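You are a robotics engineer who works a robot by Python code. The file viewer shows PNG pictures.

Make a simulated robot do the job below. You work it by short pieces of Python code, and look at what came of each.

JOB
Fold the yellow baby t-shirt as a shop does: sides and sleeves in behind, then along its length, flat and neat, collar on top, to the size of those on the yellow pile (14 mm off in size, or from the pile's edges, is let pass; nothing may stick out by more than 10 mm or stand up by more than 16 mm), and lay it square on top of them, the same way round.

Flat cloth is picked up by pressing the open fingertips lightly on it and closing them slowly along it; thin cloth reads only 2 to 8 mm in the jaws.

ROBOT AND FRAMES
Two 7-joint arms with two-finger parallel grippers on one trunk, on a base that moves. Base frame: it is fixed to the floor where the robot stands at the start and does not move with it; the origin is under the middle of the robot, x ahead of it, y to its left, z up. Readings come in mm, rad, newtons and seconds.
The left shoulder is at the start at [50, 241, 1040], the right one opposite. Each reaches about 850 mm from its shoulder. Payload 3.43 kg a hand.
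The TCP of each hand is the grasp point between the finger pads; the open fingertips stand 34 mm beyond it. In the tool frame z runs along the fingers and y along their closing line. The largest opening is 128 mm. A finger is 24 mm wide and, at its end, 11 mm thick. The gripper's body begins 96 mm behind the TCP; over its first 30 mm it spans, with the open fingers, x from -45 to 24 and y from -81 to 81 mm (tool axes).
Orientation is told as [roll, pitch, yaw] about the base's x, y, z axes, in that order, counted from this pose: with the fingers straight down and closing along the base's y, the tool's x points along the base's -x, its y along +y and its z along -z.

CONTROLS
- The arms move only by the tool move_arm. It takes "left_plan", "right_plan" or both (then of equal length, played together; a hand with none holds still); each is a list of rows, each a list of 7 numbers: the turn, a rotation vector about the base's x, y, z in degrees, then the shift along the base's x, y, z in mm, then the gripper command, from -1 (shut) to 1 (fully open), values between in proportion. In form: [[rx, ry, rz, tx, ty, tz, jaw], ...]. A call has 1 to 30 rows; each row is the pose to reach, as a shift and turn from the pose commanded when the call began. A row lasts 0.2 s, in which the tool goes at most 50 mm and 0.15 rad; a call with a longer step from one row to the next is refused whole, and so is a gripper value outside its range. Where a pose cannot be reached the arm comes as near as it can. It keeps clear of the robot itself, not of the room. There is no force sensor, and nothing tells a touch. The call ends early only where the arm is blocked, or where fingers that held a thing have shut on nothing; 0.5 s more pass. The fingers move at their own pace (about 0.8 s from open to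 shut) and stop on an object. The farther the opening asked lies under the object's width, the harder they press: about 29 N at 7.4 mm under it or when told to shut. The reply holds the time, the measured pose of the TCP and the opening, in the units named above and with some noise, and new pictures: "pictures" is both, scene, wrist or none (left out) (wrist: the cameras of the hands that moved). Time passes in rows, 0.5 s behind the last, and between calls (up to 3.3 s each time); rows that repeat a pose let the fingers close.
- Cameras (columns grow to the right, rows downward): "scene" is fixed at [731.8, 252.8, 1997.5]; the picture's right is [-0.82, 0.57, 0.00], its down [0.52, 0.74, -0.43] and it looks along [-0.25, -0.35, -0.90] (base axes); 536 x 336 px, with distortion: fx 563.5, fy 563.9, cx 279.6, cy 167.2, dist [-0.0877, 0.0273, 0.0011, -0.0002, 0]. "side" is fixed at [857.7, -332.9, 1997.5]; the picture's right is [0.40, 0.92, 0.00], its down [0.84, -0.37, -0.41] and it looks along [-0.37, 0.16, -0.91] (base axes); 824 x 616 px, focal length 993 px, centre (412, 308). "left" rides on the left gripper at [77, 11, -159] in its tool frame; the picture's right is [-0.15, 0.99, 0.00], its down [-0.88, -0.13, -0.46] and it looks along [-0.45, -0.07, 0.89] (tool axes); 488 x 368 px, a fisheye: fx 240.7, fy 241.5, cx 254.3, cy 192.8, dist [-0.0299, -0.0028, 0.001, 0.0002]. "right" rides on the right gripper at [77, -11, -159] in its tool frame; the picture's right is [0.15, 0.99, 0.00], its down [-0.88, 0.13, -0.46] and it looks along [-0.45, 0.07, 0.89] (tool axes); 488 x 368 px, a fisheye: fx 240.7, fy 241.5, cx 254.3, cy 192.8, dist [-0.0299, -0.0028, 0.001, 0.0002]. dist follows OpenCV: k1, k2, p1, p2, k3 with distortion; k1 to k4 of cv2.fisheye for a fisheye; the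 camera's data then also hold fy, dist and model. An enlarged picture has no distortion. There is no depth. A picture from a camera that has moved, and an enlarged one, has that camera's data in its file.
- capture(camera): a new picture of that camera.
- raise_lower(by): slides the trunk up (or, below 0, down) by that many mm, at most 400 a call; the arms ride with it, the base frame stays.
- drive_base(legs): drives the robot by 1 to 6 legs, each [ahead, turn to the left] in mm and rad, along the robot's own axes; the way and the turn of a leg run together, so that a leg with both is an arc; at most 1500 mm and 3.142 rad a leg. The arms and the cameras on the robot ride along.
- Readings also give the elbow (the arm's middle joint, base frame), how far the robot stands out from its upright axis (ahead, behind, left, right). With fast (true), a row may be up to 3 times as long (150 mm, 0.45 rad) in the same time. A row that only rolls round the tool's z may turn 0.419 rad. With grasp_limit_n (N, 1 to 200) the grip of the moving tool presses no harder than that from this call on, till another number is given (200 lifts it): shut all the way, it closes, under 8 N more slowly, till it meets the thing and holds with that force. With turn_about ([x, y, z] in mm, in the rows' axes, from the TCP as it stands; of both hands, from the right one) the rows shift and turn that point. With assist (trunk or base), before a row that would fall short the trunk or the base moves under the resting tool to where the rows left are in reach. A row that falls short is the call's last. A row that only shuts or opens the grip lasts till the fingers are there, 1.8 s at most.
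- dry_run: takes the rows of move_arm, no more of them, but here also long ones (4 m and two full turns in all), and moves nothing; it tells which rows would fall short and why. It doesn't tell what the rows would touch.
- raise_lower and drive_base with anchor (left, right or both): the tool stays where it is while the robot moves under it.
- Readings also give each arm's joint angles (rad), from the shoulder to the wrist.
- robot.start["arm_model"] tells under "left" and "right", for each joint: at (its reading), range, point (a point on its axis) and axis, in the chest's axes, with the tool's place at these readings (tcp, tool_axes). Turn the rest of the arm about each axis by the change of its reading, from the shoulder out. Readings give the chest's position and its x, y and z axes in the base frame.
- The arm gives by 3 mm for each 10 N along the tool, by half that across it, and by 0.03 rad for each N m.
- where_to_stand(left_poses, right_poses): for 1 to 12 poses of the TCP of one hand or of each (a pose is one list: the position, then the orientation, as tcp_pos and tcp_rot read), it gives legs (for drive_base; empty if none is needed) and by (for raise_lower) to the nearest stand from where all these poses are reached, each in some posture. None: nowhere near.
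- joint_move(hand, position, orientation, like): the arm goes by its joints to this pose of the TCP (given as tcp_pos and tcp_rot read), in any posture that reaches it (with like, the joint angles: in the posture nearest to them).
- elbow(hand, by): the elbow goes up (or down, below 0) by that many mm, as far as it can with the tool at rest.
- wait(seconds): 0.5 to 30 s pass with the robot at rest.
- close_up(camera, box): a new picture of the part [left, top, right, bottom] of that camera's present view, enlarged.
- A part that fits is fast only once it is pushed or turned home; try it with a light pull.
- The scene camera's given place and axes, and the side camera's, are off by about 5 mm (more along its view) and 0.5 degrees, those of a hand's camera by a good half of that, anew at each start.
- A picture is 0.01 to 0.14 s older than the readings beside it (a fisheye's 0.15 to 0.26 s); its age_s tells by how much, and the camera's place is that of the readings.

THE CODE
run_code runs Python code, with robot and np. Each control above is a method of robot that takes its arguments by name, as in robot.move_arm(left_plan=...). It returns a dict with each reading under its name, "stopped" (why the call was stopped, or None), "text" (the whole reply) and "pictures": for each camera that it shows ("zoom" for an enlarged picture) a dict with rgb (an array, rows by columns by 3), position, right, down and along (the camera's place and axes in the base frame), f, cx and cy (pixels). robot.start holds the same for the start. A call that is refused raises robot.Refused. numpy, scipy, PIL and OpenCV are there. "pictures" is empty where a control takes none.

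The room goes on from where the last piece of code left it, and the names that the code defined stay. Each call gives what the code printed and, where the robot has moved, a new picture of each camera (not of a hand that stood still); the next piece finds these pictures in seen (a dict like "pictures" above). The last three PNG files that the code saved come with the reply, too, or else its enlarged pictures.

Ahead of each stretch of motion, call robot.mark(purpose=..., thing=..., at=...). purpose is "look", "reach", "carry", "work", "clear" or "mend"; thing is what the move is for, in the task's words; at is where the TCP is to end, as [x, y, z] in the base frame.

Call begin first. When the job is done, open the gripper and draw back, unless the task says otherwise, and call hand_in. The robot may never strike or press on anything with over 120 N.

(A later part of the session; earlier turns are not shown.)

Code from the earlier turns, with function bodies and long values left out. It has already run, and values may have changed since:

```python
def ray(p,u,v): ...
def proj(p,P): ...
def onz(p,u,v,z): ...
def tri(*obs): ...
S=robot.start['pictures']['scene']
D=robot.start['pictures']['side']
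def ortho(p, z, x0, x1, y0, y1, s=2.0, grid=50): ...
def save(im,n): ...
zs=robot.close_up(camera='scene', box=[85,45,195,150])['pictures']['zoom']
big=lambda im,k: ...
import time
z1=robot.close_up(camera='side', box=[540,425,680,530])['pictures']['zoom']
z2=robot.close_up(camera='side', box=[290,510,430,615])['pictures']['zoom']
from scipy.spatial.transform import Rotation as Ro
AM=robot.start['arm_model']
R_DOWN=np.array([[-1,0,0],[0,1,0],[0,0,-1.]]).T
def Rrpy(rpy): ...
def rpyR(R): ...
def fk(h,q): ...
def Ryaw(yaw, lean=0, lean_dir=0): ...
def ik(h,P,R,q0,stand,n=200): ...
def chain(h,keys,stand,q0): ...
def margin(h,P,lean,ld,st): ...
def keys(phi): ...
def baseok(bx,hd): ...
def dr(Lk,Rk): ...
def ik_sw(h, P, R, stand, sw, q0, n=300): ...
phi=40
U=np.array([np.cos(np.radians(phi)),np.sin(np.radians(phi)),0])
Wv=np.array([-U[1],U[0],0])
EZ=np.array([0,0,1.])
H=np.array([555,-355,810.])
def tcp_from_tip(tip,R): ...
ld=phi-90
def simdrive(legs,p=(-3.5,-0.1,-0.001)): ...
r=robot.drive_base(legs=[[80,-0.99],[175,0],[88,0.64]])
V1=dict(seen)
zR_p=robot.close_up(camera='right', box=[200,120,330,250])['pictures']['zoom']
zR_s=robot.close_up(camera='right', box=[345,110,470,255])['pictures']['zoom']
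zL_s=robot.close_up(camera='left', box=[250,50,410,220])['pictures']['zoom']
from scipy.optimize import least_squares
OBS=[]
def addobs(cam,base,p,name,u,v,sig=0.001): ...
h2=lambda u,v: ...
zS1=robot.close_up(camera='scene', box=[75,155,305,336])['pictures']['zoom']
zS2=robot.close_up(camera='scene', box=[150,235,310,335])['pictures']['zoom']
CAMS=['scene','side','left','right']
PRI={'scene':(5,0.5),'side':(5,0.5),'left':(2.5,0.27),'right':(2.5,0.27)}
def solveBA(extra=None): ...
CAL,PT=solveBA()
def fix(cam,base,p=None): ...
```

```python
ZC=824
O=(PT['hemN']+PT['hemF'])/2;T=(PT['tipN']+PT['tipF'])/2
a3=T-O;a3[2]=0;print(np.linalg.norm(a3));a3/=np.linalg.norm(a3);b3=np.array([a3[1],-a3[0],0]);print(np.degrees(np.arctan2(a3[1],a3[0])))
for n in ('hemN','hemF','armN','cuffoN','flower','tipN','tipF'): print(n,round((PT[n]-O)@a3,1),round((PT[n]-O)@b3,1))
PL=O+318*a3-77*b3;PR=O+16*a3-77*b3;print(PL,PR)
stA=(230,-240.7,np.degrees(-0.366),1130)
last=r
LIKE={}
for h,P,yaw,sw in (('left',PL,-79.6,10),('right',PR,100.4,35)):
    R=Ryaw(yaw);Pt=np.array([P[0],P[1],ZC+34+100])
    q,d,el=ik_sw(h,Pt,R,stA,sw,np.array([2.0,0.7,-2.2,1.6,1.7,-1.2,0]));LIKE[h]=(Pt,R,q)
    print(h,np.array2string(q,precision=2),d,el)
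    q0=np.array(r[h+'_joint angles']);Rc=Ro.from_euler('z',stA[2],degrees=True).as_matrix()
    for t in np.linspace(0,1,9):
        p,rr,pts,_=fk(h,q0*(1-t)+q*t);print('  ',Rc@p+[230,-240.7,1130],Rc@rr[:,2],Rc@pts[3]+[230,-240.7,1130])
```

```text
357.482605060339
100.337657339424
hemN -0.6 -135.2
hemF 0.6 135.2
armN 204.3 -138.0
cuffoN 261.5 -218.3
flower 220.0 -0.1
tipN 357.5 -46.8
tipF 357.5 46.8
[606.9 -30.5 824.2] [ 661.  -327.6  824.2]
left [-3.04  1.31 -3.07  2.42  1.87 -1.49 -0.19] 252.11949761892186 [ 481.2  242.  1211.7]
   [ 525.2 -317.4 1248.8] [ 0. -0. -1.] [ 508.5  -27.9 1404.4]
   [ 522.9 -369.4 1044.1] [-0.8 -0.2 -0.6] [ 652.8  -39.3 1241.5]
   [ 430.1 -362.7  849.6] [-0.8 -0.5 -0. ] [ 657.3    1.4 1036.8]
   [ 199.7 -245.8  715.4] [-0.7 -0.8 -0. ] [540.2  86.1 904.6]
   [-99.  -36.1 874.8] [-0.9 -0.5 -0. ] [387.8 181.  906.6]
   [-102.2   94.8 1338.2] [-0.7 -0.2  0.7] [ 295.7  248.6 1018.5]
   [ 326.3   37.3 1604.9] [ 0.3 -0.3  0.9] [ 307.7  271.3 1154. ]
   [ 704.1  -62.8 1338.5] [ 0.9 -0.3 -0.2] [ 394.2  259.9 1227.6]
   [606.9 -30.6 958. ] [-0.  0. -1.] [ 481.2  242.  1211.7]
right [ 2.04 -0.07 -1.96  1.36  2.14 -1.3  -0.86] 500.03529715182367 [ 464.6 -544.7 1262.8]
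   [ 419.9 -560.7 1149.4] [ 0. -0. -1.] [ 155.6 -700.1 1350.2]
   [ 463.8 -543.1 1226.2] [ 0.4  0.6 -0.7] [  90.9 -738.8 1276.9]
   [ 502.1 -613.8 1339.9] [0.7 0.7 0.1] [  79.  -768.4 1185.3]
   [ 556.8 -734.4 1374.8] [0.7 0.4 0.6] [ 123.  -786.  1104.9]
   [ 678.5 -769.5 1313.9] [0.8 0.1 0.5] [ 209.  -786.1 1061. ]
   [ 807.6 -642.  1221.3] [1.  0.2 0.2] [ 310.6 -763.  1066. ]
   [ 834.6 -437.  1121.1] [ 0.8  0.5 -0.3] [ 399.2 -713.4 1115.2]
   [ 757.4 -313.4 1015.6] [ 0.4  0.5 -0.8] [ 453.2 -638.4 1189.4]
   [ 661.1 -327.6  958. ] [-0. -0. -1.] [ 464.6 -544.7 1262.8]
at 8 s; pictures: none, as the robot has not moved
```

```python
H[2]=ZC
def lim(h,q):
    rg=np.array(AM[h]['range']);m=np.minimum(q-rg[:,0],rg[:,1]-q);return m.min(),int(m.argmin())+1
def scan(h,K,flip=True):
    for n,tip,yaw,lean,l_d,s in K:
        R=Ryaw(yaw,lean,l_d);out=[]
        for sw in (-45,-30,-15,0,20,40,60,80,100):
            q,d,el=ik_sw(h,tcp_from_tip(tip,R),R,s,sw,np.array([1.8,0.4,-1.9,1.6,1.7,-1.2,0]) if flip else np.array([1.8,0.4,-1.9,1.6,-1.4,1.2,0]))
            m,j=lim(h,q);out.append('%5.2f(%d)%s'%(m,j,' ' if (q[5]<0)==flip else '!'))
        print(h[0],n.ljust(10),'%3.0f'%d,' '.join(out))
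s1=stA;s3=(230,-241,8,1130);s4=(230,-241,-40,1130)
KL=[('hover',PL+100*EZ,-80,0,0,s1),('pinch',PL,-80,0,0,s1),('hang',H+322*U+285*Wv+280*EZ,phi-180+8,15,ld,s1),('laid',H+322*U-75*Wv,phi-180,12,ld,s1),('cuff',H+262*U+205*Wv,phi-180,0,0,s1),('cuffover',H+262*U-62*Wv,phi-180,20,ld,s1),('collar',H+335*U+55*Wv,phi-90,0,0,s3),('collarover',H+25*U+55*Wv,phi-90,10,phi+180,s3),('fold',H+160*U+55*Wv,phi-90,0,0,s3),('pile',(643,-612,880),-180,0,0,s4)]
KR=[('hover',PR+100*EZ,100,0,0,s1),('hang',H+14*U+165*Wv+195*EZ,phi+8,20,ld,s1),('laid',H+14*U-75*Wv,phi,12,ld,s1),('hem',H+14*U+125*Wv,phi,0,0,s1),('hemover',H+14*U+25*Wv,phi,20,ld,s1),('collar',H+335*U-55*Wv,phi+90,0,0,s3),('collarover',H+25*U-55*Wv,phi+90,10,phi+180,s3),('fold',H+160*U-55*Wv,phi+90,0,0,s3),('pile',(535,-612,880),0,0,0,s4)]
scan('left',KL);scan('right',KR)
```

```text
l hover      252 -0.38(6)  -0.13(6)   0.09(4)  -0.25(3)  -1.87(1)  -1.91(1)  -1.98(1)  -0.26(3)  -0.13(3) 
l pinch      246 -0.23(6)  -0.00(6)   0.07(4)   0.07(4)  -0.58(3)  -0.47(3)  -0.39(3)  -0.30(3)  -0.19(3) 
l hang       385 -0.73(6)  -0.54(6)  -0.36(6)  -1.98(1)  -1.78(1)  -1.76(1)  -1.81(1)  -1.91(1)  -0.18(5) 
l laid       567 -0.02(6)   0.08(6)   0.18(6)   0.30(6)   0.45(6)   0.25(3)  -0.08(3)  -0.40(3)  -0.43(3) 
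l cuff       263 -0.22(6)   0.00(6)   0.13(4)   0.13(4)  -0.49(3)  -0.51(3)  -0.41(3)  -0.31(3)  -0.19(3) 
l cuffover   564 -0.15(6)  -0.05(6)   0.06(6)   0.17(6)   0.33(6)   0.28(3)  -0.05(3)  -0.37(3)  -0.47(3) 
l collar     541  0.11(6)   0.23(6)   0.36(6)   0.49(6)   0.58(2)   0.32(3)   0.02(3)  -0.27(3)  -0.57(3) 
l collarover 422 -0.18(6)  -0.02(6)   0.16(6)   0.21(2)   0.17(2)   0.08(2)  -0.04(2)  -0.19(2)  -0.36(2) 
l fold       452 -0.04(6)   0.12(6)   0.30(6)   0.49(6)   0.51(2)   0.40(2)   0.18(3)  -0.03(3)  -0.22(3) 
l pile       568  0.09(6)   0.19(6)   0.29(6)   0.36(2)   0.34(2)   0.28(2)   0.10(3)  -0.19(3)  -0.49(3) 
r hover      500 -0.14(6)   0.01(6)   0.17(6)   0.34(6)   0.37(2)   0.31(2)   0.19(2)  -0.07(5)  -0.15(3) 
r hang       407 -0.12(6)   0.09(6)   0.29(6)   0.42(2)   0.47(2)   0.23(5)  -0.12(5)  -0.07(5)  -0.07(1) 
r laid       463 -0.01(6)   0.17(6)   0.35(6)   0.54(6)   0.63(3)   0.33(3)   0.07(3)  -0.27(5)  -0.40(3) 
r hem        378 -0.13(6)   0.06(6)   0.27(6)   0.32(2)   0.27(2)   0.17(2)   0.04(2)  -0.11(2)  -0.29(2) 
r hemover    431  0.04(6)   0.24(6)   0.44(6)   0.64(6)   0.62(2)   0.36(3)   0.04(5)  -0.09(5)  -0.27(3) 
r collar     609  0.16(2)   0.18(2)   0.19(2)   0.19(2)   0.19(2)   0.16(2)   0.01(3)  -0.32(3)  -0.48(3) 
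r collarover 271 -0.05(6)   0.16(6)   0.16(4)   0.16(4)   0.16(4)  -0.03(3)  -0.26(3)  -0.42(3)  -0.57(3)!
r fold       439 -0.06(6)   0.11(6)   0.30(6)   0.49(6)   0.59(3)   0.26(3)  -0.03(3)  -0.27(3)  -0.50(3) 
r pile       449 -0.15(6)   0.03(6)   0.22(6)   0.41(6)   0.65(3)   0.33(3)   0.05(3)  -0.20(3)  -0.43(3)
at 8 s; pictures: none, as the robot has not moved
```

```python
for h in ('left','right'):
    p,R,pts,axs=fk(h,np.zeros(7));print(h,p);print(np.round(R,2));print(np.round(pts));print(np.round(axs,2))
```

```text
left [  50.2  241.2 -845.9]
[[-1.  0.  0.]
 [-0.  1. -0.]
 [-0. -0. -1.]]
[[  50.  177.    0.]
 [  50.  241.    0.]
 [  50.  241.  -93.]
 [  70.  241. -310.]
 [  50.  241. -406.]
 [  50.  241. -610.]
 [  50.  241. -665.]]
[[ 0. -1.  0.]
 [ 1.  0.  0.]
 [-0. -0.  1.]
 [ 0. -1.  0.]
 [-0.  0.  1.]
 [-0. -1.  0.]
 [-0.  0.  1.]]
right [  49.9 -241.2 -846.1]
[[-1.  0. -0.]
 [ 0.  1.  0.]
 [ 0.  0. -1.]]
[[  50. -177.    0.]
 [  50. -241.    0.]
 [  50. -241.  -93.]
 [  70. -241. -310.]
 [  50. -241. -406.]
 [  50. -241. -610.]
 [  50. -241. -665.]]
[[ 0. -1.  0.]
 [-1.  0. -0.]
 [ 0. -0. -1.]
 [ 0. -1.  0.]
 [ 0.  0. -1.]
 [-0. -1.  0.]
 [-0.  0. -1.]]
at 8 s; pictures: none, as the robot has not moved
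```

```python
import warnings; warnings.filterwarnings('ignore')
SW=np.arange(-60,111,5)
def ika(h,P,R,stand,flip=True,sws=SW):
    bx,by,hd,cz=stand;c,s=np.cos(np.radians(hd)),np.sin(np.radians(hd));Rc=np.array([[c,-s,0],[s,c,0],[0,0,1]])
    Pl=Rc.T@(np.array(P,float)-[bx,by,cz]);Rl=Rc.T@R;sg=1 if h=='left' else -1
    Sh=np.array([50,241.2*sg,0]);W=Pl-236*Rl[:,2];v=W-Sh;D0=np.linalg.norm(v);D_=min(D0,610.5);n=v/D0
    l1,l2=np.hypot(20,310),np.hypot(20,300)
    q4=np.pi-np.arccos((l1*l1+l2*l2-D_*D_)/(2*l1*l2))+np.arctan(20/310)+np.arctan(20/300)
    Ry=lambda t:np.array([[np.cos(t),0,np.sin(t)],[0,1,0],[-np.sin(t),0,np.cos(t)]])
    e=np.array([20,0,-310.]);w=e+Ry(-q4)@np.array([-20,0,-300.]);w/=np.linalg.norm(w);ep=e-(e@w)*w;rr=np.linalg.norm(ep);ep/=rr
    A=np.stack([w,ep,np.cross(w,ep)],1)
    e1=np.cross([0,0,1],n)*sg;e1/=np.linalg.norm(e1);e2=np.cross(n,e1)*sg
    t=np.radians(sws)[:,None];ed=np.cos(t)*e1+np.sin(t)*e2
    B=np.stack([np.broadcast_to(n,ed.shape),ed,np.cross(n,ed)],2);Rs=B@A.T
    eu=Ro.from_matrix(Rs).as_euler('YXZ');q1=-eu[:,0];q2=eu[:,1]*sg;q3=eu[:,2]*sg
    Rw=np.transpose(Rs@Ry(-q4),(0,2,1))@Rl@R_DOWN.T
    ew=Ro.from_matrix(Rw).as_euler('ZYZ');q5,q6,q7=ew[:,0]*sg,-ew[:,1],ew[:,2]*sg
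    if not flip: q5=q5+np.pi;q6=-q6;q7=q7+np.pi
    Q=np.stack([q1,q2,q3,np.full(len(q1),q4),q5,q6,q7],1);Q=(Q+np.pi)%(2*np.pi)-np.pi
    rg=np.array(AM[h]['range']);M=np.minimum(Q-rg[:,0],rg[:,1]-Q)
    M[:,3]=np.minimum(M[:,3],(610-D0)/100)
    El=(Rc@(Sh+Rs@e).T).T+[bx,by,cz]
    return Q,M,D0,El
def best(h,tip,yaw,lean,l_d,s,flip=True):
    R=Ryaw(yaw,lean,l_d);Q,M,D0,El=ika(h,tcp_from_tip(tip,R),R,s,flip);m=M.min(1);i=m.argmax();ok=SW[m>0.03]
    return m[i],int(M[i].argmin())+1,SW[i],(ok.min(),ok.max()) if len(ok) else None,D0
def show(h,K):
    for n,*k in K:
        m,j,sw,ok,D0=best(h,*k);print(h[0],n.ljust(10),np.array(k[0]),'m %.2f j%d sw %d'%(m,j,sw),None if ok is None else (int(ok[0]),int(ok[1])),'%.0f'%D0)
def layout(phi,Hx,Hy,s1):
    U=np.array([np.cos(np.radians(phi)),np.sin(np.radians(phi)),0]);Wv=np.array([-U[1],U[0],0]);H=np.array([Hx,Hy,ZC]);ld=phi-90
    KL=[('pinch',PL,-80,0,0,s1),('hang',H+318*U+255*Wv+285*EZ,phi-180+8,15,ld,s1),('mid',H+318*U+100*Wv+150*EZ,phi-180,15,ld,s1),('laid',H+318*U-75*Wv,phi-180,10,ld,s1),('cuff',H+258*U+205*Wv,phi-180,0,0,s1),('cuffmid',H+258*U+75*Wv+120*EZ,phi-180,10,ld,s1),('cuffover',H+258*U-62*Wv,phi-180,20,ld,s1)]
    KR=[('pinch',PR,100,0,0,s1),('hang',H+16*U+200*Wv+285*EZ,phi+8,15,ld,s1),('laid',H+16*U-75*Wv,phi,10,ld,s1),('hem',H+14*U+125*Wv,phi,0,0,s1),('hemover',H+14*U+25*Wv,phi,20,ld,s1)]
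    return KL,KR
for cz in (1130,1220):
  for phi,Hx,Hy in ((20,515,-340),(30,537,-355),(40,557,-365)):
    print('==',cz,phi);KL,KR=layout(phi,Hx,Hy,(230,-241,-21,cz));show('left',KL);show('right',KR)
```

```text
== 1130 20
l pinch      [606.9 -30.5 824.2] m 0.07 j4 sw -25 (-25, 0) 246
l hang       [ 726.6    8.4 1109. ] m 0.04 j6 sw 20 (20, 25) 456
l mid        [ 779.6 -137.3  974. ] m 0.34 j3 sw 30 (5, 45) 483
l laid       [ 839.5 -301.7  824. ] m 0.26 j4 sw -10 (-60, 55) 584
l cuff       [687.3 -59.1 824. ] m 0.37 j4 sw -5 (-30, 20) 327
l cuffmid    [ 731.8 -181.3  944. ] m 0.46 j6 sw 25 (-5, 45) 437
l cuffover   [ 778.6 -310.   824. ] m 0.32 j4 sw 25 (-20, 55) 578
r pinch      [ 661.  -327.6  824.2] m 0.39 j2 sw -5 (-40, 70) 497
r hang       [ 461.6 -146.6 1109. ] m 0.27 j2 sw 40 (-15, 55) 468
r laid       [ 555.7 -405.   824. ] m 0.60 j4 sw 0 (-40, 60) 385
r hem        [ 485.4 -217.8  824. ] m 0.21 j2 sw -10 (-30, 45) 399
r hemover    [ 519.6 -311.7  824. ] m 0.56 j4 sw -10 (-50, 60) 375
== 1130 30
l pinch      [606.9 -30.5 824.2] m 0.07 j4 sw -25 (-25, 0) 246
l hang       [ 684.9   24.8 1109. ] m -0.01 j3 sw 20 None 430
l mid        [ 762.4 -109.4  974. ] m 0.31 j6 sw 25 (5, 40) 467
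l laid       [ 849.9 -261.   824. ] m 0.32 j4 sw 0 (-45, 50) 578
l cuff       [657.9 -48.5 824. ] m 0.26 j4 sw -10 (-25, 15) 297
l cuffmid    [ 722.9 -161.   944. ] m 0.42 j3 sw 25 (-5, 45) 426
l cuffover   [ 791.4 -279.7  824. ] m 0.32 j4 sw 25 (-20, 55) 578
r pinch      [ 661.  -327.6  824.2] m 0.39 j2 sw -5 (-40, 70) 497
r hang       [ 450.9 -173.8 1109. ] m 0.33 j2 sw 30 (-20, 50) 455
r laid       [ 588.4 -412.   824. ] m 0.70 j6 sw 10 (-40, 60) 425
r hem        [ 486.6 -239.7  824. ] m 0.29 j2 sw -10 (-30, 55) 386
r hemover    [ 536.6 -326.3  824. ] m 0.68 j4 sw 0 (-45, 60) 404
== 1130 40
l pinch      [606.9 -30.5 824.2] m 0.07 j4 sw -25 (-25, 0) 246
l hang       [ 636.7   34.7 1109. ] m -0.07 j6 sw 10 None 399
l mid        [736.3 -84.  974. ] m 0.29 j3 sw 25 (5, 35) 443
l laid       [ 848.8 -218.   824. ] m 0.48 j4 sw 20 (-35, 50) 562
l cuff       [622.9 -42.1 824. ] m 0.13 j4 sw -20 (-25, 5) 262
l cuffmid    [ 706.4 -141.7  944. ] m 0.42 j6 sw 20 (-5, 40) 408
l cuffover   [ 794.5 -246.7  824. ] m 0.39 j6 sw 30 (-15, 55) 569
r pinch      [ 661.  -327.6  824.2] m 0.39 j2 sw -5 (-40, 70) 497
r hang       [ 440.7 -201.5 1109. ] m 0.38 j2 sw 25 (-20, 50) 444
r laid       [ 617.5 -412.2  824. ] m 0.70 j2 sw 15 (-40, 60) 461
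r hem        [ 487.4 -260.2  824. ] m 0.35 j2 sw -5 (-30, 60) 374
r hemover    [ 551.7 -336.8  824. ] m 0.69 j2 sw 5 (-45, 60) 431
== 1220 20
l pinch      [606.9 -30.5 824.2] m 0.17 j4 sw -30 (-40, 15) 274
l hang       [ 726.6    8.4 1109. ] m 0.15 j6 sw 15 (10, 20) 416
l mid        [ 779.6 -137.3  974. ] m 0.43 j3 sw 25 (-10, 45) 472
l laid       [ 839.5 -301.7  824. ] m 0.13 j4 sw -60 (-60, 50) 597
l cuff       [687.3 -59.1 824. ] m 0.45 j4 sw -10 (-45, 25) 349
l cuffmid    [ 731.8 -181.3  944. ] m 0.54 j3 sw 20 (-15, 45) 430
l cuffover   [ 778.6 -310.   824. ] m 0.17 j4 sw -30 (-60, 50) 593
r pinch      [ 661.  -327.6  824.2] m 0.37 j2 sw -10 (-60, 60) 512
r hang       [ 461.6 -146.6 1109. ] m 0.25 j2 sw 35 (-25, 60) 428
r laid       [ 555.7 -405.   824. ] m 0.69 j4 sw 0 (-55, 55) 405
r hem        [ 485.4 -217.8  824. ] m 0.25 j2 sw -25 (-50, 30) 417
r hemover    [ 519.6 -311.7  824. ] m 0.66 j4 sw -15 (-60, 55) 397
== 1220 30
l pinch      [606.9 -30.5 824.2] m 0.17 j4 sw -30 (-40, 15) 274
l hang       [ 684.9   24.8 1109. ] m 0.09 j6 sw 10 (10, 10) 387
l mid        [ 762.4 -109.4  974. ] m 0.40 j6 sw 20 (-5, 40) 455
l laid       [ 849.9 -261.   824. ] m 0.19 j4 sw -60 (-60, 50) 591
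l cuff       [657.9 -48.5 824. ] m 0.35 j4 sw -15 (-40, 20) 321
l cuffmid    [ 722.9 -161.   944. ] m 0.51 j3 sw 20 (-15, 45) 419
l cuffover   [ 791.4 -279.7  824. ] m 0.17 j4 sw -25 (-60, 50) 593
r pinch      [ 661.  -327.6  824.2] m 0.37 j2 sw -10 (-60, 60) 512
r hang       [ 450.9 -173.8 1109. ] m 0.32 j2 sw 35 (-30, 55) 415
r laid       [ 588.4 -412.   824. ] m 0.77 j6 sw 5 (-55, 55) 442
r hem        [ 486.6 -239.7  824. ] m 0.32 j2 sw -20 (-45, 40) 404
r hemover    [ 536.6 -326.3  824. ] m 0.72 j2 sw -5 (-60, 55) 425
== 1220 40
l pinch      [606.9 -30.5 824.2] m 0.17 j4 sw -30 (-40, 15) 274
l hang       [ 636.7   34.7 1109. ] m 0.03 j6 sw 5 (5, 5) 352
l mid        [736.3 -84.  974. ] m 0.42 j6 sw 20 (-5, 35) 431
l laid       [ 848.8 -218.   824. ] m 0.34 j4 sw -15 (-60, 50) 576
l cuff       [622.9 -42.1 824. ] m 0.22 j4 sw -25 (-40, 20) 289
l cuffmid    [ 706.4 -141.7  944. ] m 0.50 j6 sw 15 (-15, 40) 400
l cuffover   [ 794.5 -246.7  824. ] m 0.26 j4 sw -5 (-55, 50) 584
r pinch      [ 661.  -327.6  824.2] m 0.37 j2 sw -10 (-60, 60) 512
r hang       [ 440.7 -201.5 1109. ] m 0.38 j2 sw 30 (-25, 55) 403
r laid       [ 617.5 -412.2  824. ] m 0.69 j2 sw 5 (-55, 55) 477
r hem        [ 487.4 -260.2  824. ] m 0.38 j2 sw -15 (-45, 45) 393
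r hemover    [ 551.7 -336.8  824. ] m 0.67 j2 sw -5 (-55, 55) 451
at 8 s; pictures: none, as the robot has not moved
```

```python
zb1=robot.close_up(camera='side', box=[700,180,824,330])['pictures']['zoom']
zb2=robot.close_up(camera='left', box=[380,0,488,200])['pictures']['zoom']
save(zb1['rgb'],'a.png');save(big(zb2['rgb'],2),'b.png')
```

```text
at 8 s; pictures: a.png, b.png
```

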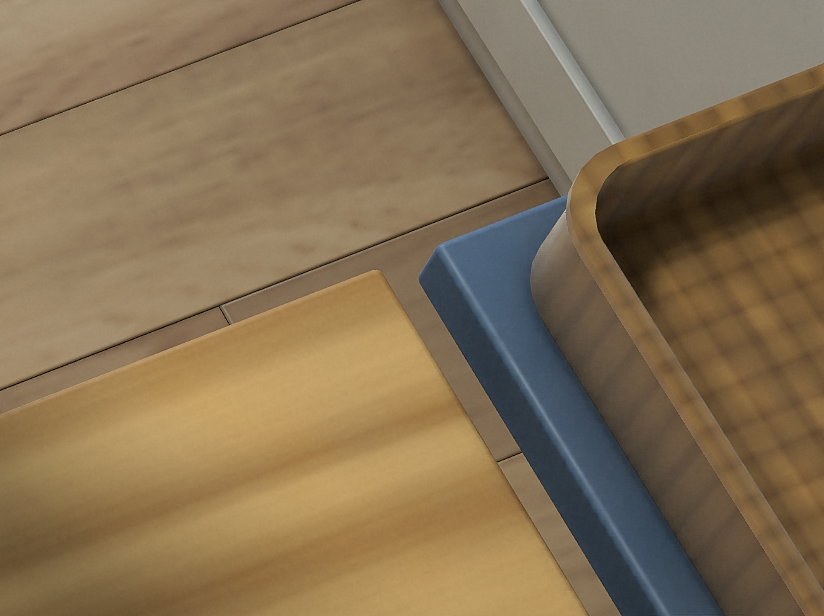

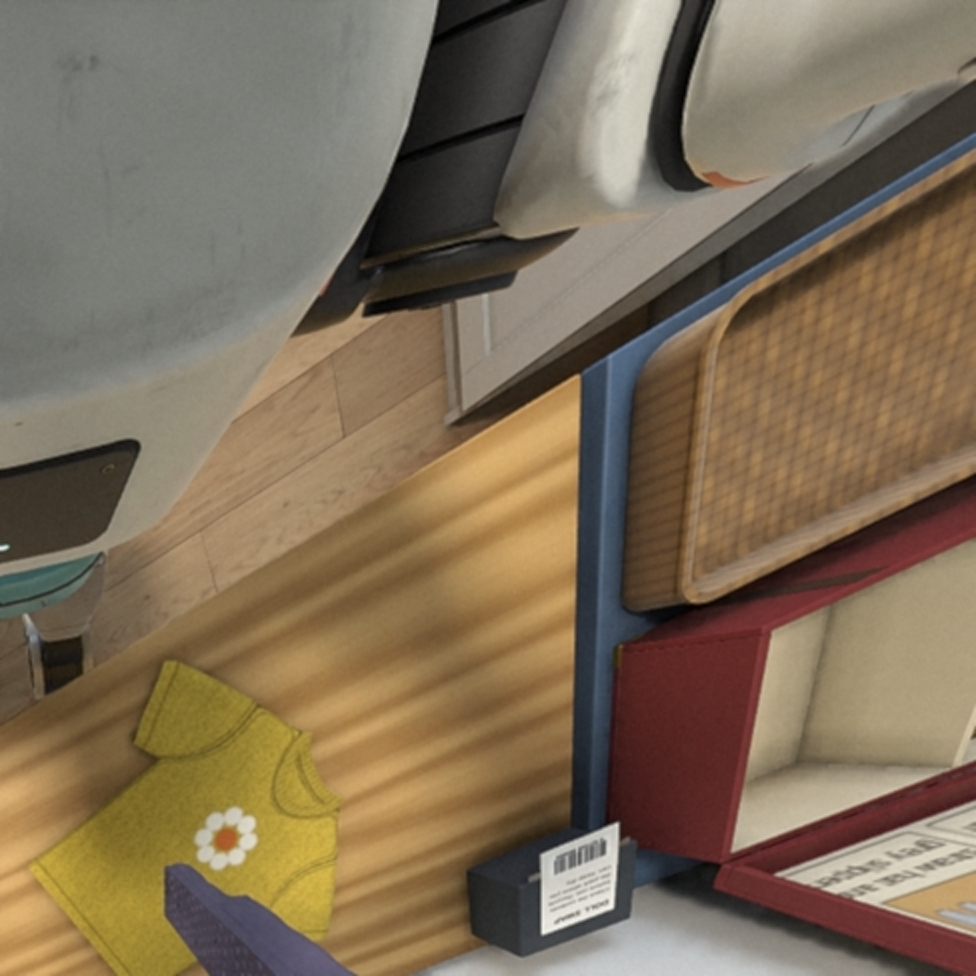

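```python
print('basket',tri((zb1,578,182),(zb2,*h2(718,315))));print('blue',tri((zb1,440,246),(zb2,*h2(608,355))));print('tab',tri((zb1,381,270),(zb2,*h2(581,376))))
for hz in (100,140):
  for h,P,yaw,sws in (('left',PL,-79.6,[-15,-10,-5,0]),('right',PR,100.4,[15,30])):
    Q,M,D0,El=ika(h,P+(34+hz)*EZ,Ryaw(yaw),stA,True,np.array(sws))
    for q,m,e in zip(Q,M,El): print(hz,h,np.array2string(q,precision=2),round(m.min(),2),e)
Q,M,D0,El=ika('left',PL+134*EZ,Ryaw(-79.6),stA,True,np.array([-10]));q=Q[0];h='left';q0=np.array(r[h+'_joint angles'])
for t in np.linspace(0,1,9):
    p,rr,pts,_=fk(h,q0*(1-t)+q*t);print('  ',Rc@p+[230,-240.7,1130],Rc@rr[:,2],Rc@pts[3]+[230,-240.7,1130])
```

```text
basket (array([474.2, 327.5, 876.1]), [0.7, 0.7])
blue (array([457.6, 305.6, 823.5]), [0.5, 0.5])
tab (array([460. , 280.1, 829.5]), [0.0, 0.0])
100 left [ 0.52  1.42 -0.18  2.42  1.74 -1.89 -0.09] 0.09 [ 511.8  237.1 1095.6]
100 left [ 0.73  1.5  -0.42  2.42  1.77 -1.81 -0.11] 0.09 [ 505.7  242.3 1118.5]
100 left [ 2.22  1.54 -1.95  2.42  1.79 -1.73 -0.12] 0.09 [ 499.6  245.4 1141.7]
100 left [ 3.07  1.47 -2.83  2.42  1.82 -1.65 -0.14] -0.27 [ 493.4  246.4 1165.2]
100 right [ 1.83 -0.02 -1.69  1.36  1.85 -1.51 -0.77] 0.38 [ 479.4 -566.8 1208. ]
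100 right [ 1.99 -0.06 -1.89  1.36  2.07 -1.35 -0.83] 0.35 [ 468.7 -551.8 1250.1]
140 left [ 1.08  1.45 -0.61  2.38  1.88 -1.94 -0.07] 0.07 [ 520.4  234.3 1121.1]
140 left [ 1.75  1.5  -1.32  2.38  1.91 -1.86 -0.09] 0.14 [ 511.1  239.4 1142.7]
140 left [ 2.7   1.48 -2.3   2.38  1.93 -1.78 -0.12] 0.14 [ 501.7  242.4 1164.6]
140 left [ 3.08  1.41 -2.71  2.38  1.95 -1.71 -0.15] -0.14 [ 492.3  243.4 1186.6]
140 right [ 1.89 -0.02 -1.65  1.32  1.9  -1.57 -0.79] 0.38 [ 474.7 -563.4 1226.6]
140 right [ 2.05 -0.05 -1.85  1.32  2.11 -1.43 -0.86] 0.35 [ 461.2 -549.9 1267. ]
   [ 525.2 -317.4 1248.8] [ 0. -0. -1.] [ 508.5  -27.9 1404.4]
   [ 454.1 -388.7 1267.7] [-0.5 -0.4 -0.8] [ 574.1   -3.6 1355.9]
   [ 449.7 -415.5 1362. ] [-0.7 -0.7 -0.2] [ 619.6   26.4 1294.5]
   [ 543.  -404.9 1436.6] [-0.4 -0.8  0.3] [ 641.5   62.1 1229. ]
   [ 679.9 -370.1 1420.5] [ 0.  -0.9  0.5] [ 639.7  102.2 1169.2]
   [ 781.3 -318.  1310.8] [ 0.5 -0.9  0.2] [ 617.9  144.1 1123.7]
   [ 797.8 -246.6 1155.8] [ 0.6 -0.7 -0.3] [ 582.5  184.2 1098.8]
   [ 727.2 -150.2 1020.3] [ 0.4 -0.5 -0.8] [ 542.1  218.3 1097.5]
   [606.9 -30.6 958.4] [ 0.  0. -1.] [ 505.8  242.2 1118.5]
at 8 s; pictures: none, as the robot has not moved
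```

```python
robot.mark(purpose='reach',thing='yellow baby t-shirt, near shoulder',at=[float(PL[0]),float(PL[1]),ZC+32])
Pt=PL+(34+90)*EZ
Q,M,D0,El=ika('left',Pt,Ryaw(-79.6),stA,True,np.array([-17]));print(Q,M.min())
try:
    r=robot.joint_move(hand='left',position=[float(x) for x in Pt],orientation=[0,0,float(np.radians(-79.6))],like=[float(x) for x in Q[0]]);print(r['text'])
except robot.Refused as e: print('refused',e)
```

```text
[[ 0.4  1.4 -0.1  2.4  1.7 -1.9 -0.1]] 0.08204620991087941
time: 13.0
left_tcp_pos: [606.9, -30.4, 948.0]
left_tcp_rot: [-0.004, -0.002, -1.391]
left_width: 128.0
left_joint angles: [0.408, 1.391, -0.105, 2.429, 1.702, -1.895, -0.099]
left_elbow: [510.0, 237.0, 1085.0]
right_tcp_pos: [420.6, -560.3, 1149.0]
right_tcp_rot: [0.002, -0.002, -0.365]
right_width: 128.0
right_joint angles: [-0.14, 2.33, 0.81, 2.049, -0.641, 1.632, -2.248]
right_elbow: [156.0, -700.0, 1350.0]
trunk travel left (down, up): [-301.0, 100.0]
robot x, y, heading: [229.2, -243.1, -0.366]
stands out: [350.0, 280.0, 610.0, 530.0]
chest position: [230.5, -240.5, 1130.2]
chest axes: [[0.9342, -0.3567, 0.0001], [0.3567, 0.9342, -0.0001], [-0.0001, 0.0001, 1.0]]
at 13 s; pictures: scene, left, side
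```

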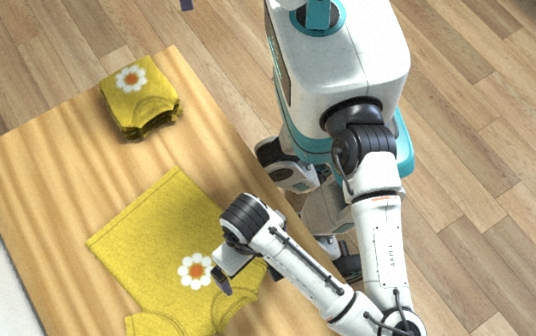

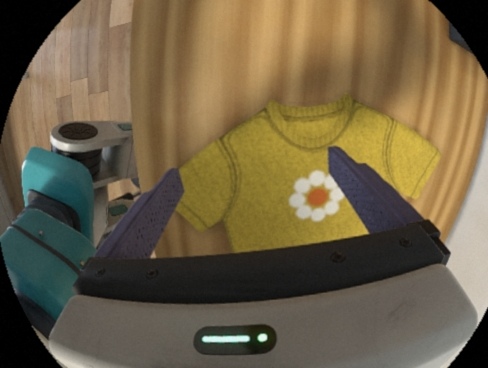

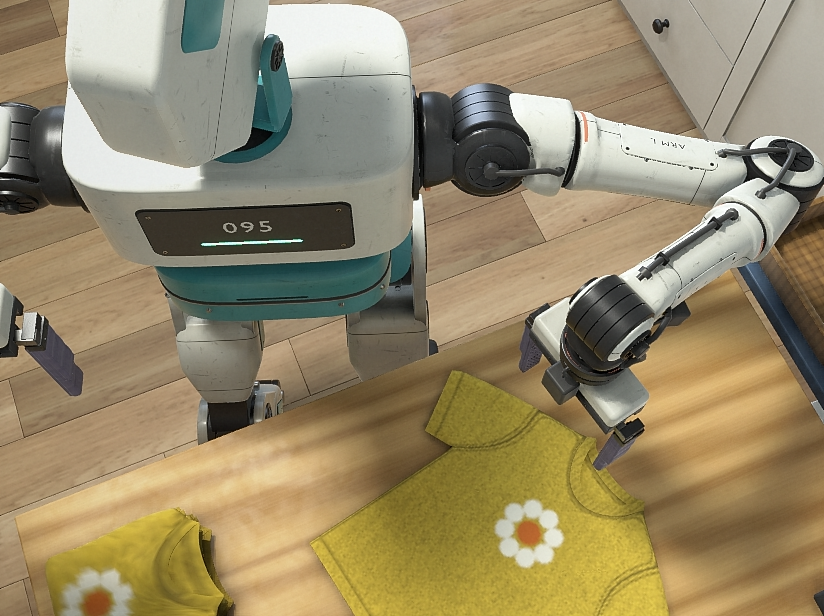

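```python
robot.mark(purpose='reach',thing='yellow baby t-shirt, hem',at=[float(PR[0]),float(PR[1]),ZC+32])
Pt=PR+(34+90)*EZ
Q,M,D0,El=ika('right',Pt,Ryaw(100.4),stA,True,np.array([15]));print(Q,M.min())
try:
    r=robot.joint_move(hand='right',position=[float(x) for x in Pt],orientation=[0,0,float(np.radians(100.4))],like=[float(x) for x in Q[0]]);print(r['text'])
except robot.Refused as e: print('refused',e)
```

```text
[[ 1.8 -0.  -1.7  1.4  1.8 -1.5 -0.8]] 0.38181871587912625
refused it found no way there; nothing moved
at 13 s; pictures: scene, side
```

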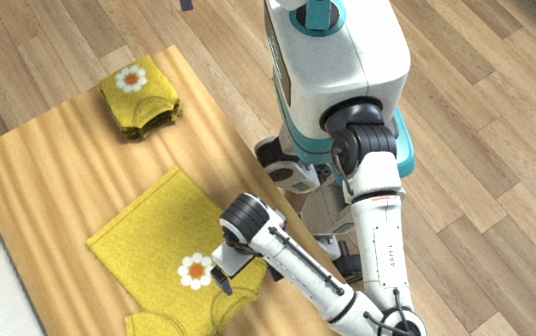

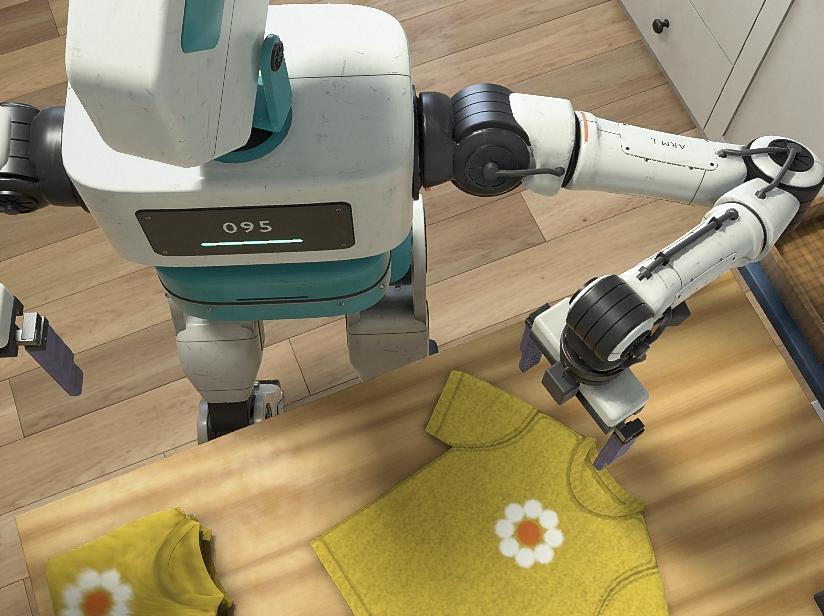

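```python
def pathdev(h,q0,q1,stand=stA):
    Rc=Ro.from_euler('z',stand[2],degrees=True).as_matrix();o=np.array([stand[0],stand[1],stand[3]])
    P=np.array([Rc@fk(h,q0*(1-t)+q1*t)[0]+o for t in np.linspace(0,1,13)])
    d=P[-1]-P[0];s=np.clip((P-P[0])@d/(d@d),0,1)
    return np.linalg.norm(P-P[0]-s[:,None]*d,axis=1).max(),min(P[0,2],P[-1,2])-P[:,2].min(),np.linalg.norm(np.diff(P,axis=0),axis=1).sum()
q0=np.array(r['right_joint angles'])
for flip in (True,False):
  for hz in (90,200,300):
    for yaw in (100.4,60) if flip else (-79.6,):
        sws=np.array([-20,0,20,40,60]);Q,M,D0,El=ika('right',PR+(34+hz)*EZ,Ryaw(yaw),stA,flip,sws)
        print(flip,hz,yaw,[(int(s),round(m.min(),2),int(pathdev('right',q0,q)[0])) for s,q,m in zip(sws,Q,M)])
```

```text
True 90 100.4 [(-20, np.float64(0.13), 430), (0, np.float64(0.35), 411), (20, np.float64(0.37), 393), (40, np.float64(0.3), 376), (60, np.float64(0.18), 362)]
True 90 60 [(-20, np.float64(0.13), 430), (0, np.float64(0.35), 411), (20, np.float64(0.37), 393), (40, np.float64(0.3), 376), (60, np.float64(0.18), 362)]
True 200 100.4 [(-20, np.float64(-0.02), 459), (0, np.float64(0.18), 443), (20, np.float64(0.35), 428), (40, np.float64(0.31), 410), (60, np.float64(0.22), 398)]
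True 200 60 [(-20, np.float64(-0.02), 459), (0, np.float64(0.18), 443), (20, np.float64(0.35), 428), (40, np.float64(0.31), 410), (60, np.float64(0.22), 398)]
True 300 100.4 [(-20, np.float64(-0.15), 512), (0, np.float64(0.01), 494), (20, np.float64(0.15), 478), (40, np.float64(0.25), 462), (60, np.float64(0.18), 448)]
True 300 60 [(-20, np.float64(-0.15), 512), (0, np.float64(0.01), 494), (20, np.float64(0.15), 478), (40, np.float64(0.25), 462), (60, np.float64(0.18), 448)]
False 90 -79.6 [(-20, np.float64(0.13), 213), (0, np.float64(0.35), 182), (20, np.float64(0.37), 156), (40, np.float64(0.3), 132), (60, np.float64(0.18), 106)]
False 200 -79.6 [(-20, np.float64(-0.02), 194), (0, np.float64(0.18), 170), (20, np.float64(0.35), 146), (40, np.float64(0.31), 125), (60, np.float64(0.22), 106)]
False 300 -79.6 [(-20, np.float64(-0.15), 199), (0, np.float64(0.01), 177), (20, np.float64(0.15), 157), (40, np.float64(0.25), 139), (60, np.float64(0.19), 122)]
at 13 s; pictures: none, as the robot has not moved
```

```python
from scipy.optimize import minimize
Q,M,D0,El=ika('right',PR+124*EZ,Ryaw(100.4),stA,True,np.array([20]));qT=Q[0]
rg=np.array(AM['right']['range']);oA=np.array([230,-240.7,1130])
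def cost(qm):
    a_,b_=pathdev('right',q0,qm),pathdev('right',qm,qT)
    p,rr,pts,_=fk('right',qm);p=Rc@p+oA
    c=a_[2]+b_[2]+60*(np.linalg.norm(qm-q0)+np.linalg.norm(qT-qm))
    c+=5*(max(0,a_[0]-160)+max(0,b_[0]-160))+5*(max(0,a_[1]-25)+max(0,b_[1]-25))+3*max(0,1030-p[2])
    c+=2000*np.maximum(0,0.15-np.minimum(qm-rg[:,0],rg[:,1]-qm)).sum()
    return c
s=minimize(cost,(q0+qT)/2,method='Powell',options=dict(maxfev=1500,xtol=0.02,ftol=0.003));qm=s.x
print(np.array2string(qm,precision=2),pathdev('right',q0,qm),pathdev('right',qm,qT))
for qa,qb in ((q0,qm),(qm,qT)):
    for t in np.linspace(0,1,5):
        p,rr,pts,_=fk('right',qa*(1-t)+qb*t);print('  ',Rc@p+oA,Rc@rr[:,2],Rc@pts[3]+oA,Rc@pts[5]+oA)
```

```text
[ 0.44  1.11 -0.77  2.36  0.29  0.11 -1.57] (np.float64(43.3691937455353), np.float64(0.0), np.float64(258.4026230787995)) (np.float64(88.43266031046053), np.float64(24.99982186923853), np.float64(352.9198513104741))
   [ 420.  -561.1 1148.6] [ 0.  0. -1.] [ 155.4 -700.5 1349.8] [ 419.5 -561.2 1384.6]
   [ 445.8 -531.  1125. ] [ 0.2  0.6 -0.8] [ 108.3 -746.7 1273.7] [ 397.2 -671.  1308.7]
   [ 493.5 -514.1 1135.7] [ 0.5  0.9 -0.3] [  92.5 -774.4 1179.6] [ 386.7 -715.  1198.3]
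   [ 547.1 -504.3 1123.2] [0.6 0.8 0.1] [ 112.6 -780.9 1083.5] [ 397.1 -683.8 1091.7]
   [ 581.7 -436.3 1063.5] [0.7 0.7 0.2] [ 164.8 -765.4 1001.5] [ 410.9 -593.9 1022.5]
   [ 581.7 -436.3 1063.5] [0.7 0.7 0.2] [ 164.8 -765.4 1001.5] [ 410.9 -593.9 1022.5]
   [ 692.5 -424.6 1014.4] [ 0.8  0.6 -0.1] [ 268.3 -746.   982.9] [ 500.9 -561.4 1030.4]
   [ 731.6 -349.1  957.7] [ 0.6  0.6 -0.5] [ 376.6 -709.2 1024.9] [ 581.7 -493.7 1068.7]
   [ 706.  -306.4  923.4] [ 0.3  0.4 -0.8] [ 453.4 -648.3 1113.9] [ 635.2 -409.  1123.8]
   [ 661.2 -327.6  948.4] [-0. -0. -1.] [ 477.6 -563.3 1218. ] [ 661.2 -327.6 1184.4]
at 13 s; pictures: none, as the robot has not moved
```

```python
p,rr,pts,_=fk('right',qm);Pm=Rc@p+oA;Rm=Rc@rr
Pt=PR+(34+115)*EZ
Q,M,D0,El=ika('right',Pt,Ryaw(100.4),stA,True,np.array([20]));qT=Q[0]
try:
    r=robot.joint_move(hand='right',position=[float(x) for x in Pm],orientation=[float(x) for x in rpyR(Rm)],like=[float(x) for x in qm]);print(r['right_joint angles'],r['right_tcp_pos'],r['stopped'])
    print(pathdev('right',np.array(r['right_joint angles']),qT))
    r=robot.joint_move(hand='right',position=[float(x) for x in Pt],orientation=[0,0,float(np.radians(100.4))],like=[float(x) for x in qT]);print(r['text'])
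except robot.Refused as e: print('refused',e)
```

```text
refused it found no way there; nothing moved
at 13 s; pictures: scene, side
```

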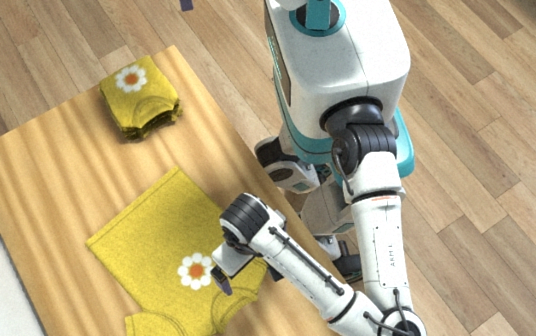

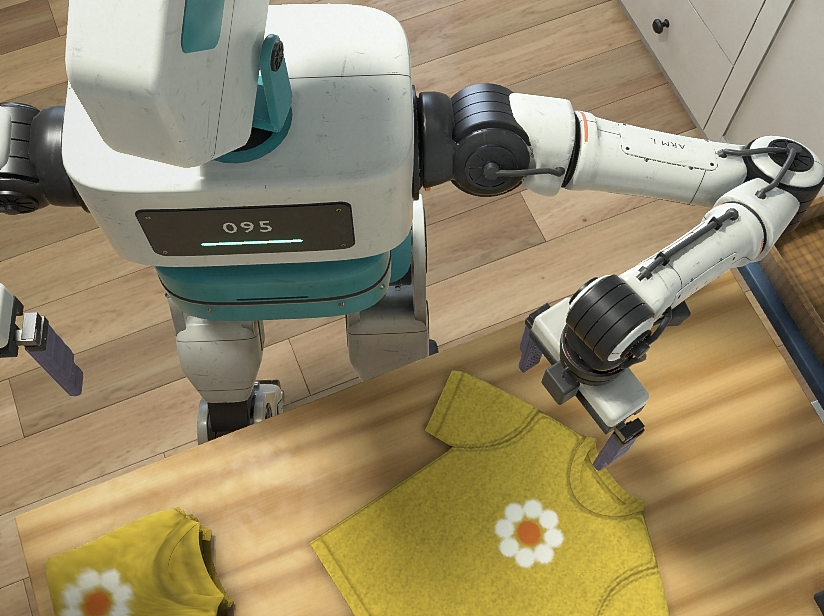

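```python
done=False
for hz,yaw,sw in ((115,100.4,45),(115,100.4,0),(115,60,45),(115,30,30),(160,100.4,60)):
    Pt=PR+(34+hz)*EZ
    Q,M,D0,El=ika('right',Pt,Ryaw(yaw),stA,True,np.array([sw]));qT=Q[0]
    try:
        t0=time.time()
        r=robot.joint_move(hand='right',position=[float(x) for x in Pt],orientation=[0,0,float(np.radians(yaw))],like=[float(x) for x in qT]);print(r['text']);done=True;break
    except robot.Refused as e: print(hz,yaw,sw,'refused',e,round(time.time()-t0,1))
```

```text
115 100.4 45 refused it found no way there; nothing moved 0.2
115 100.4 0 refused it found no way there; nothing moved 0.3
115 60 45 refused it found no way there; nothing moved 0.3
115 30 30 refused it found no way there; nothing moved 0.3
160 100.4 60 refused it found no way there; nothing moved 0.2
at 13 s; pictures: scene, side
```

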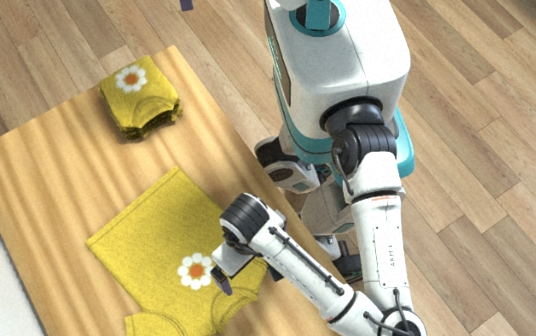

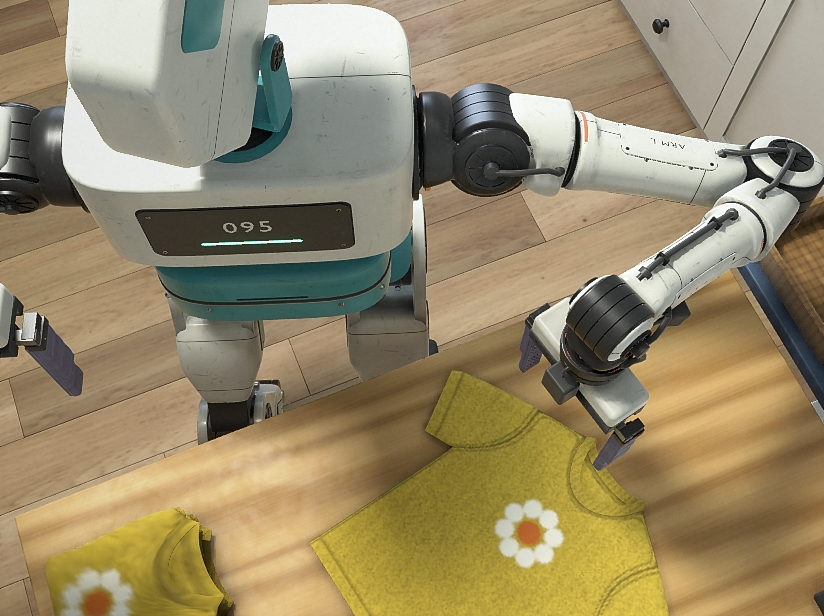

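```python
Pt=PR+(34+115)*EZ
Q,M,D0,El=ika('right',Pt,Ryaw(100.4),stA,True,np.array([20]));qT=Q[0]
cands=[]
for q6 in (-0.5,0.5):
    def c2(x):
        qq=np.r_[x[:5],q6,x[5]];return cost(qq)+3*max(0,1080-(Rc@fk('right',qq)[0]+oA)[2])
    s=minimize(c2,np.r_[qm[:5],qm[6]],method='Powell',options=dict(maxfev=900,xtol=0.02,ftol=0.003));qq=np.r_[s.x[:5],q6,s.x[5]]
    p,rr,pts,_=fk('right',qq);print(np.array2string(qq,precision=2),np.array(pathdev('right',q0,qq)),np.array(pathdev('right',qq,qT)),Rc@p+oA,Rc@rr[:,2],rpyR(Rc@rr));cands.append(qq)
for qq in cands:
    p,rr,pts,_=fk('right',qq)
    print(robot.where_to_stand(right_poses=[[float(x) for x in np.r_[Rc@p+oA,rpyR(Rc@rr)]]])['text'])
```

```text
[ 1.41  0.97 -1.41  2.36  0.56 -0.5  -1.33] [144.6   0.  438.9] [ 78.1  12.  228.4] [ 644.7 -406.3 1080. ] [ 0.8  0.6 -0.2] [-1.3  0.7  2.4]
[ 0.42  1.22 -0.78  2.35  0.46  0.5  -1.62] [ 29.3   0.  205.6] [109.7  25.2 434.5] [ 529.8 -438.6 1106.6] [0.5 0.7 0.4] [-2.1  0.7  2.2]
legs: []
by: 0.0
legs: []
by: 0.0
at 13 s; pictures: scene, side
```

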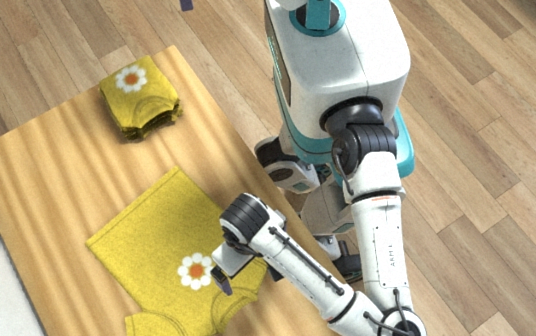

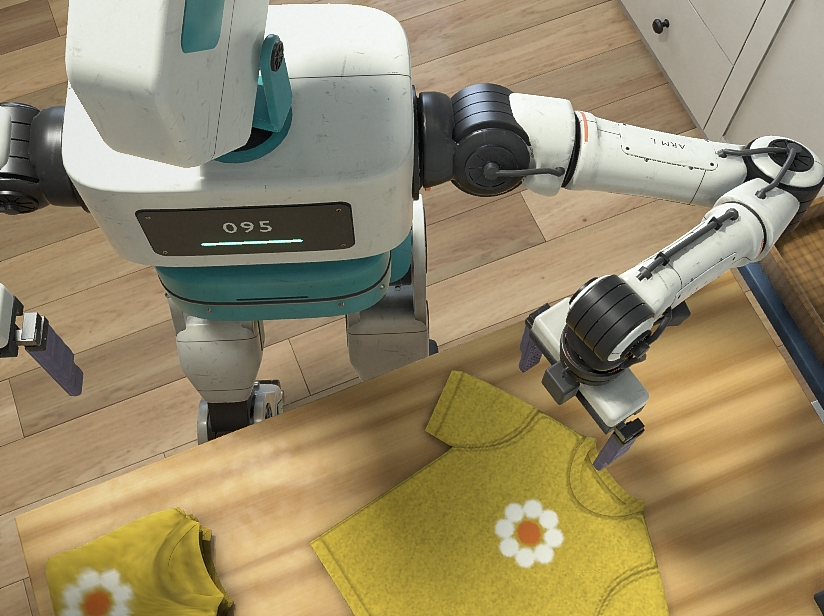

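```python
for qq in cands:
    p,rr,pts,_=fk('right',qq)
    try:
        r=robot.joint_move(hand='right',position=[float(x) for x in Rc@p+oA],orientation=[float(x) for x in rpyR(Rc@rr)],like=[float(x) for x in qq]);print(r['right_joint angles'],r['right_tcp_pos'],r['stopped'])
    except robot.Refused as e: print('via refused',e);continue
    print(pathdev('right',np.array(r['right_joint angles']),qT))
    try:
        r=robot.joint_move(hand='right',position=[float(x) for x in Pt],orientation=[0,0,float(np.radians(100.4))],like=[float(x) for x in qT]);print(r['text'])
    except robot.Refused as e: print('second refused',e)
    break
```

```text
[1.443, 0.979, -1.445, 2.367, 0.532, -0.492, -1.292] [644.6, -405.9, 1080.5] None
(np.float64(82.2596597788002), np.float64(11.292138807386095), np.float64(234.26509461503156))
time: 19.8
left_tcp_pos: [607.2, -30.4, 948.0]
left_tcp_rot: [-0.004, -0.002, -1.391]
left_width: 128.0
left_joint angles: [0.41, 1.391, -0.105, 2.429, 1.703, -1.895, -0.101]
left_elbow: [510.0, 237.0, 1085.0]
right_tcp_pos: [661.2, -327.8, 973.0]
right_tcp_rot: [0.0, 0.003, 1.751]
right_width: 128.0
right_joint angles: [1.916, -0.028, -1.751, 1.349, 1.95, -1.475, -0.791]
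right_elbow: [474.0, -562.0, 1231.0]
trunk travel left (down, up): [-301.0, 100.0]
robot x, y, heading: [229.2, -243.1, -0.366]
stands out: [510.0, 280.0, 610.0, 290.0]
chest position: [230.6, -240.5, 1129.7]
chest axes: [[0.9342, -0.3567, 0.0001], [0.3567, 0.9342, -0.0001], [0.0, 0.0002, 1.0]]
at 20 s; pictures: scene, right, side
```

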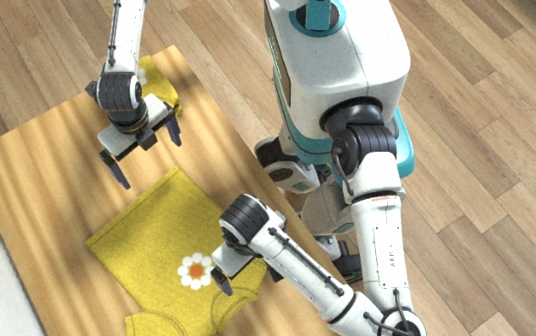

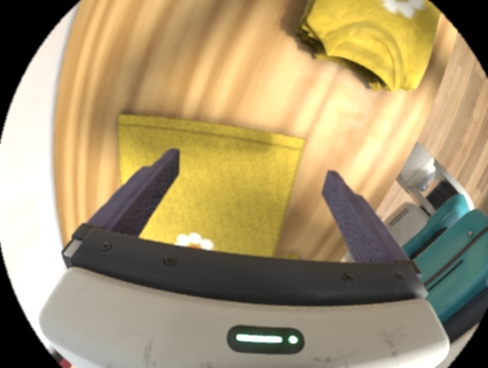

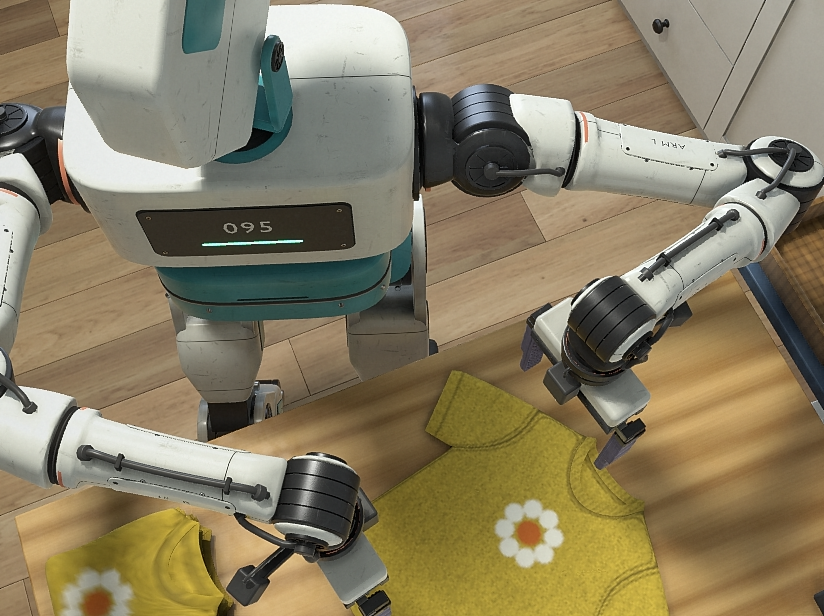

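```python
VL2=robot.capture(camera='left')['pictures']['left'];VR2=robot.capture(camera='right')['pictures']['right']
zL2=robot.close_up(camera='left', box=[170,80,380,240])['pictures']['zoom']
zR2=robot.close_up(camera='right', box=[110,60,320,200])['pictures']['zoom']
zR3=robot.close_up(camera='right', box=[285,0,450,100])['pictures']['zoom']
save(big(zL2['rgb'],2),'a.png');save(big(zR2['rgb'],2),'b.png');save(big(zR3['rgb'],2),'c.png')
for z,b_,c in ((zL2,VL2,'left'),(zR2,VR2,'right'),(zR3,VR2,'right')):
    zz=fix(c,b_,z)
    print({n:tuple(np.round(proj(zz,P)[0]*2+0.5).astype(int).tolist()) for n,P in PT.items() if (0<proj(zz,P)[0]).all() and (proj(zz,P)[0]<488).all()})
```

```text
{'armN': (260, 788), 'flower': (640, 706), 'tipF': (800, 259), 'tipN': (464, 311)}
{'hemF': (76, 461), 'hemN': (867, 577), 'ptipF': (972, 181)}
{'hemN': (27, 920), 'pflower': (392, 308), 'ptipF': (86, 698), 'ptipN': (254, 773), 'tcorner': (694, 349)}
at 20 s; pictures: a.png, b.png, c.png
```

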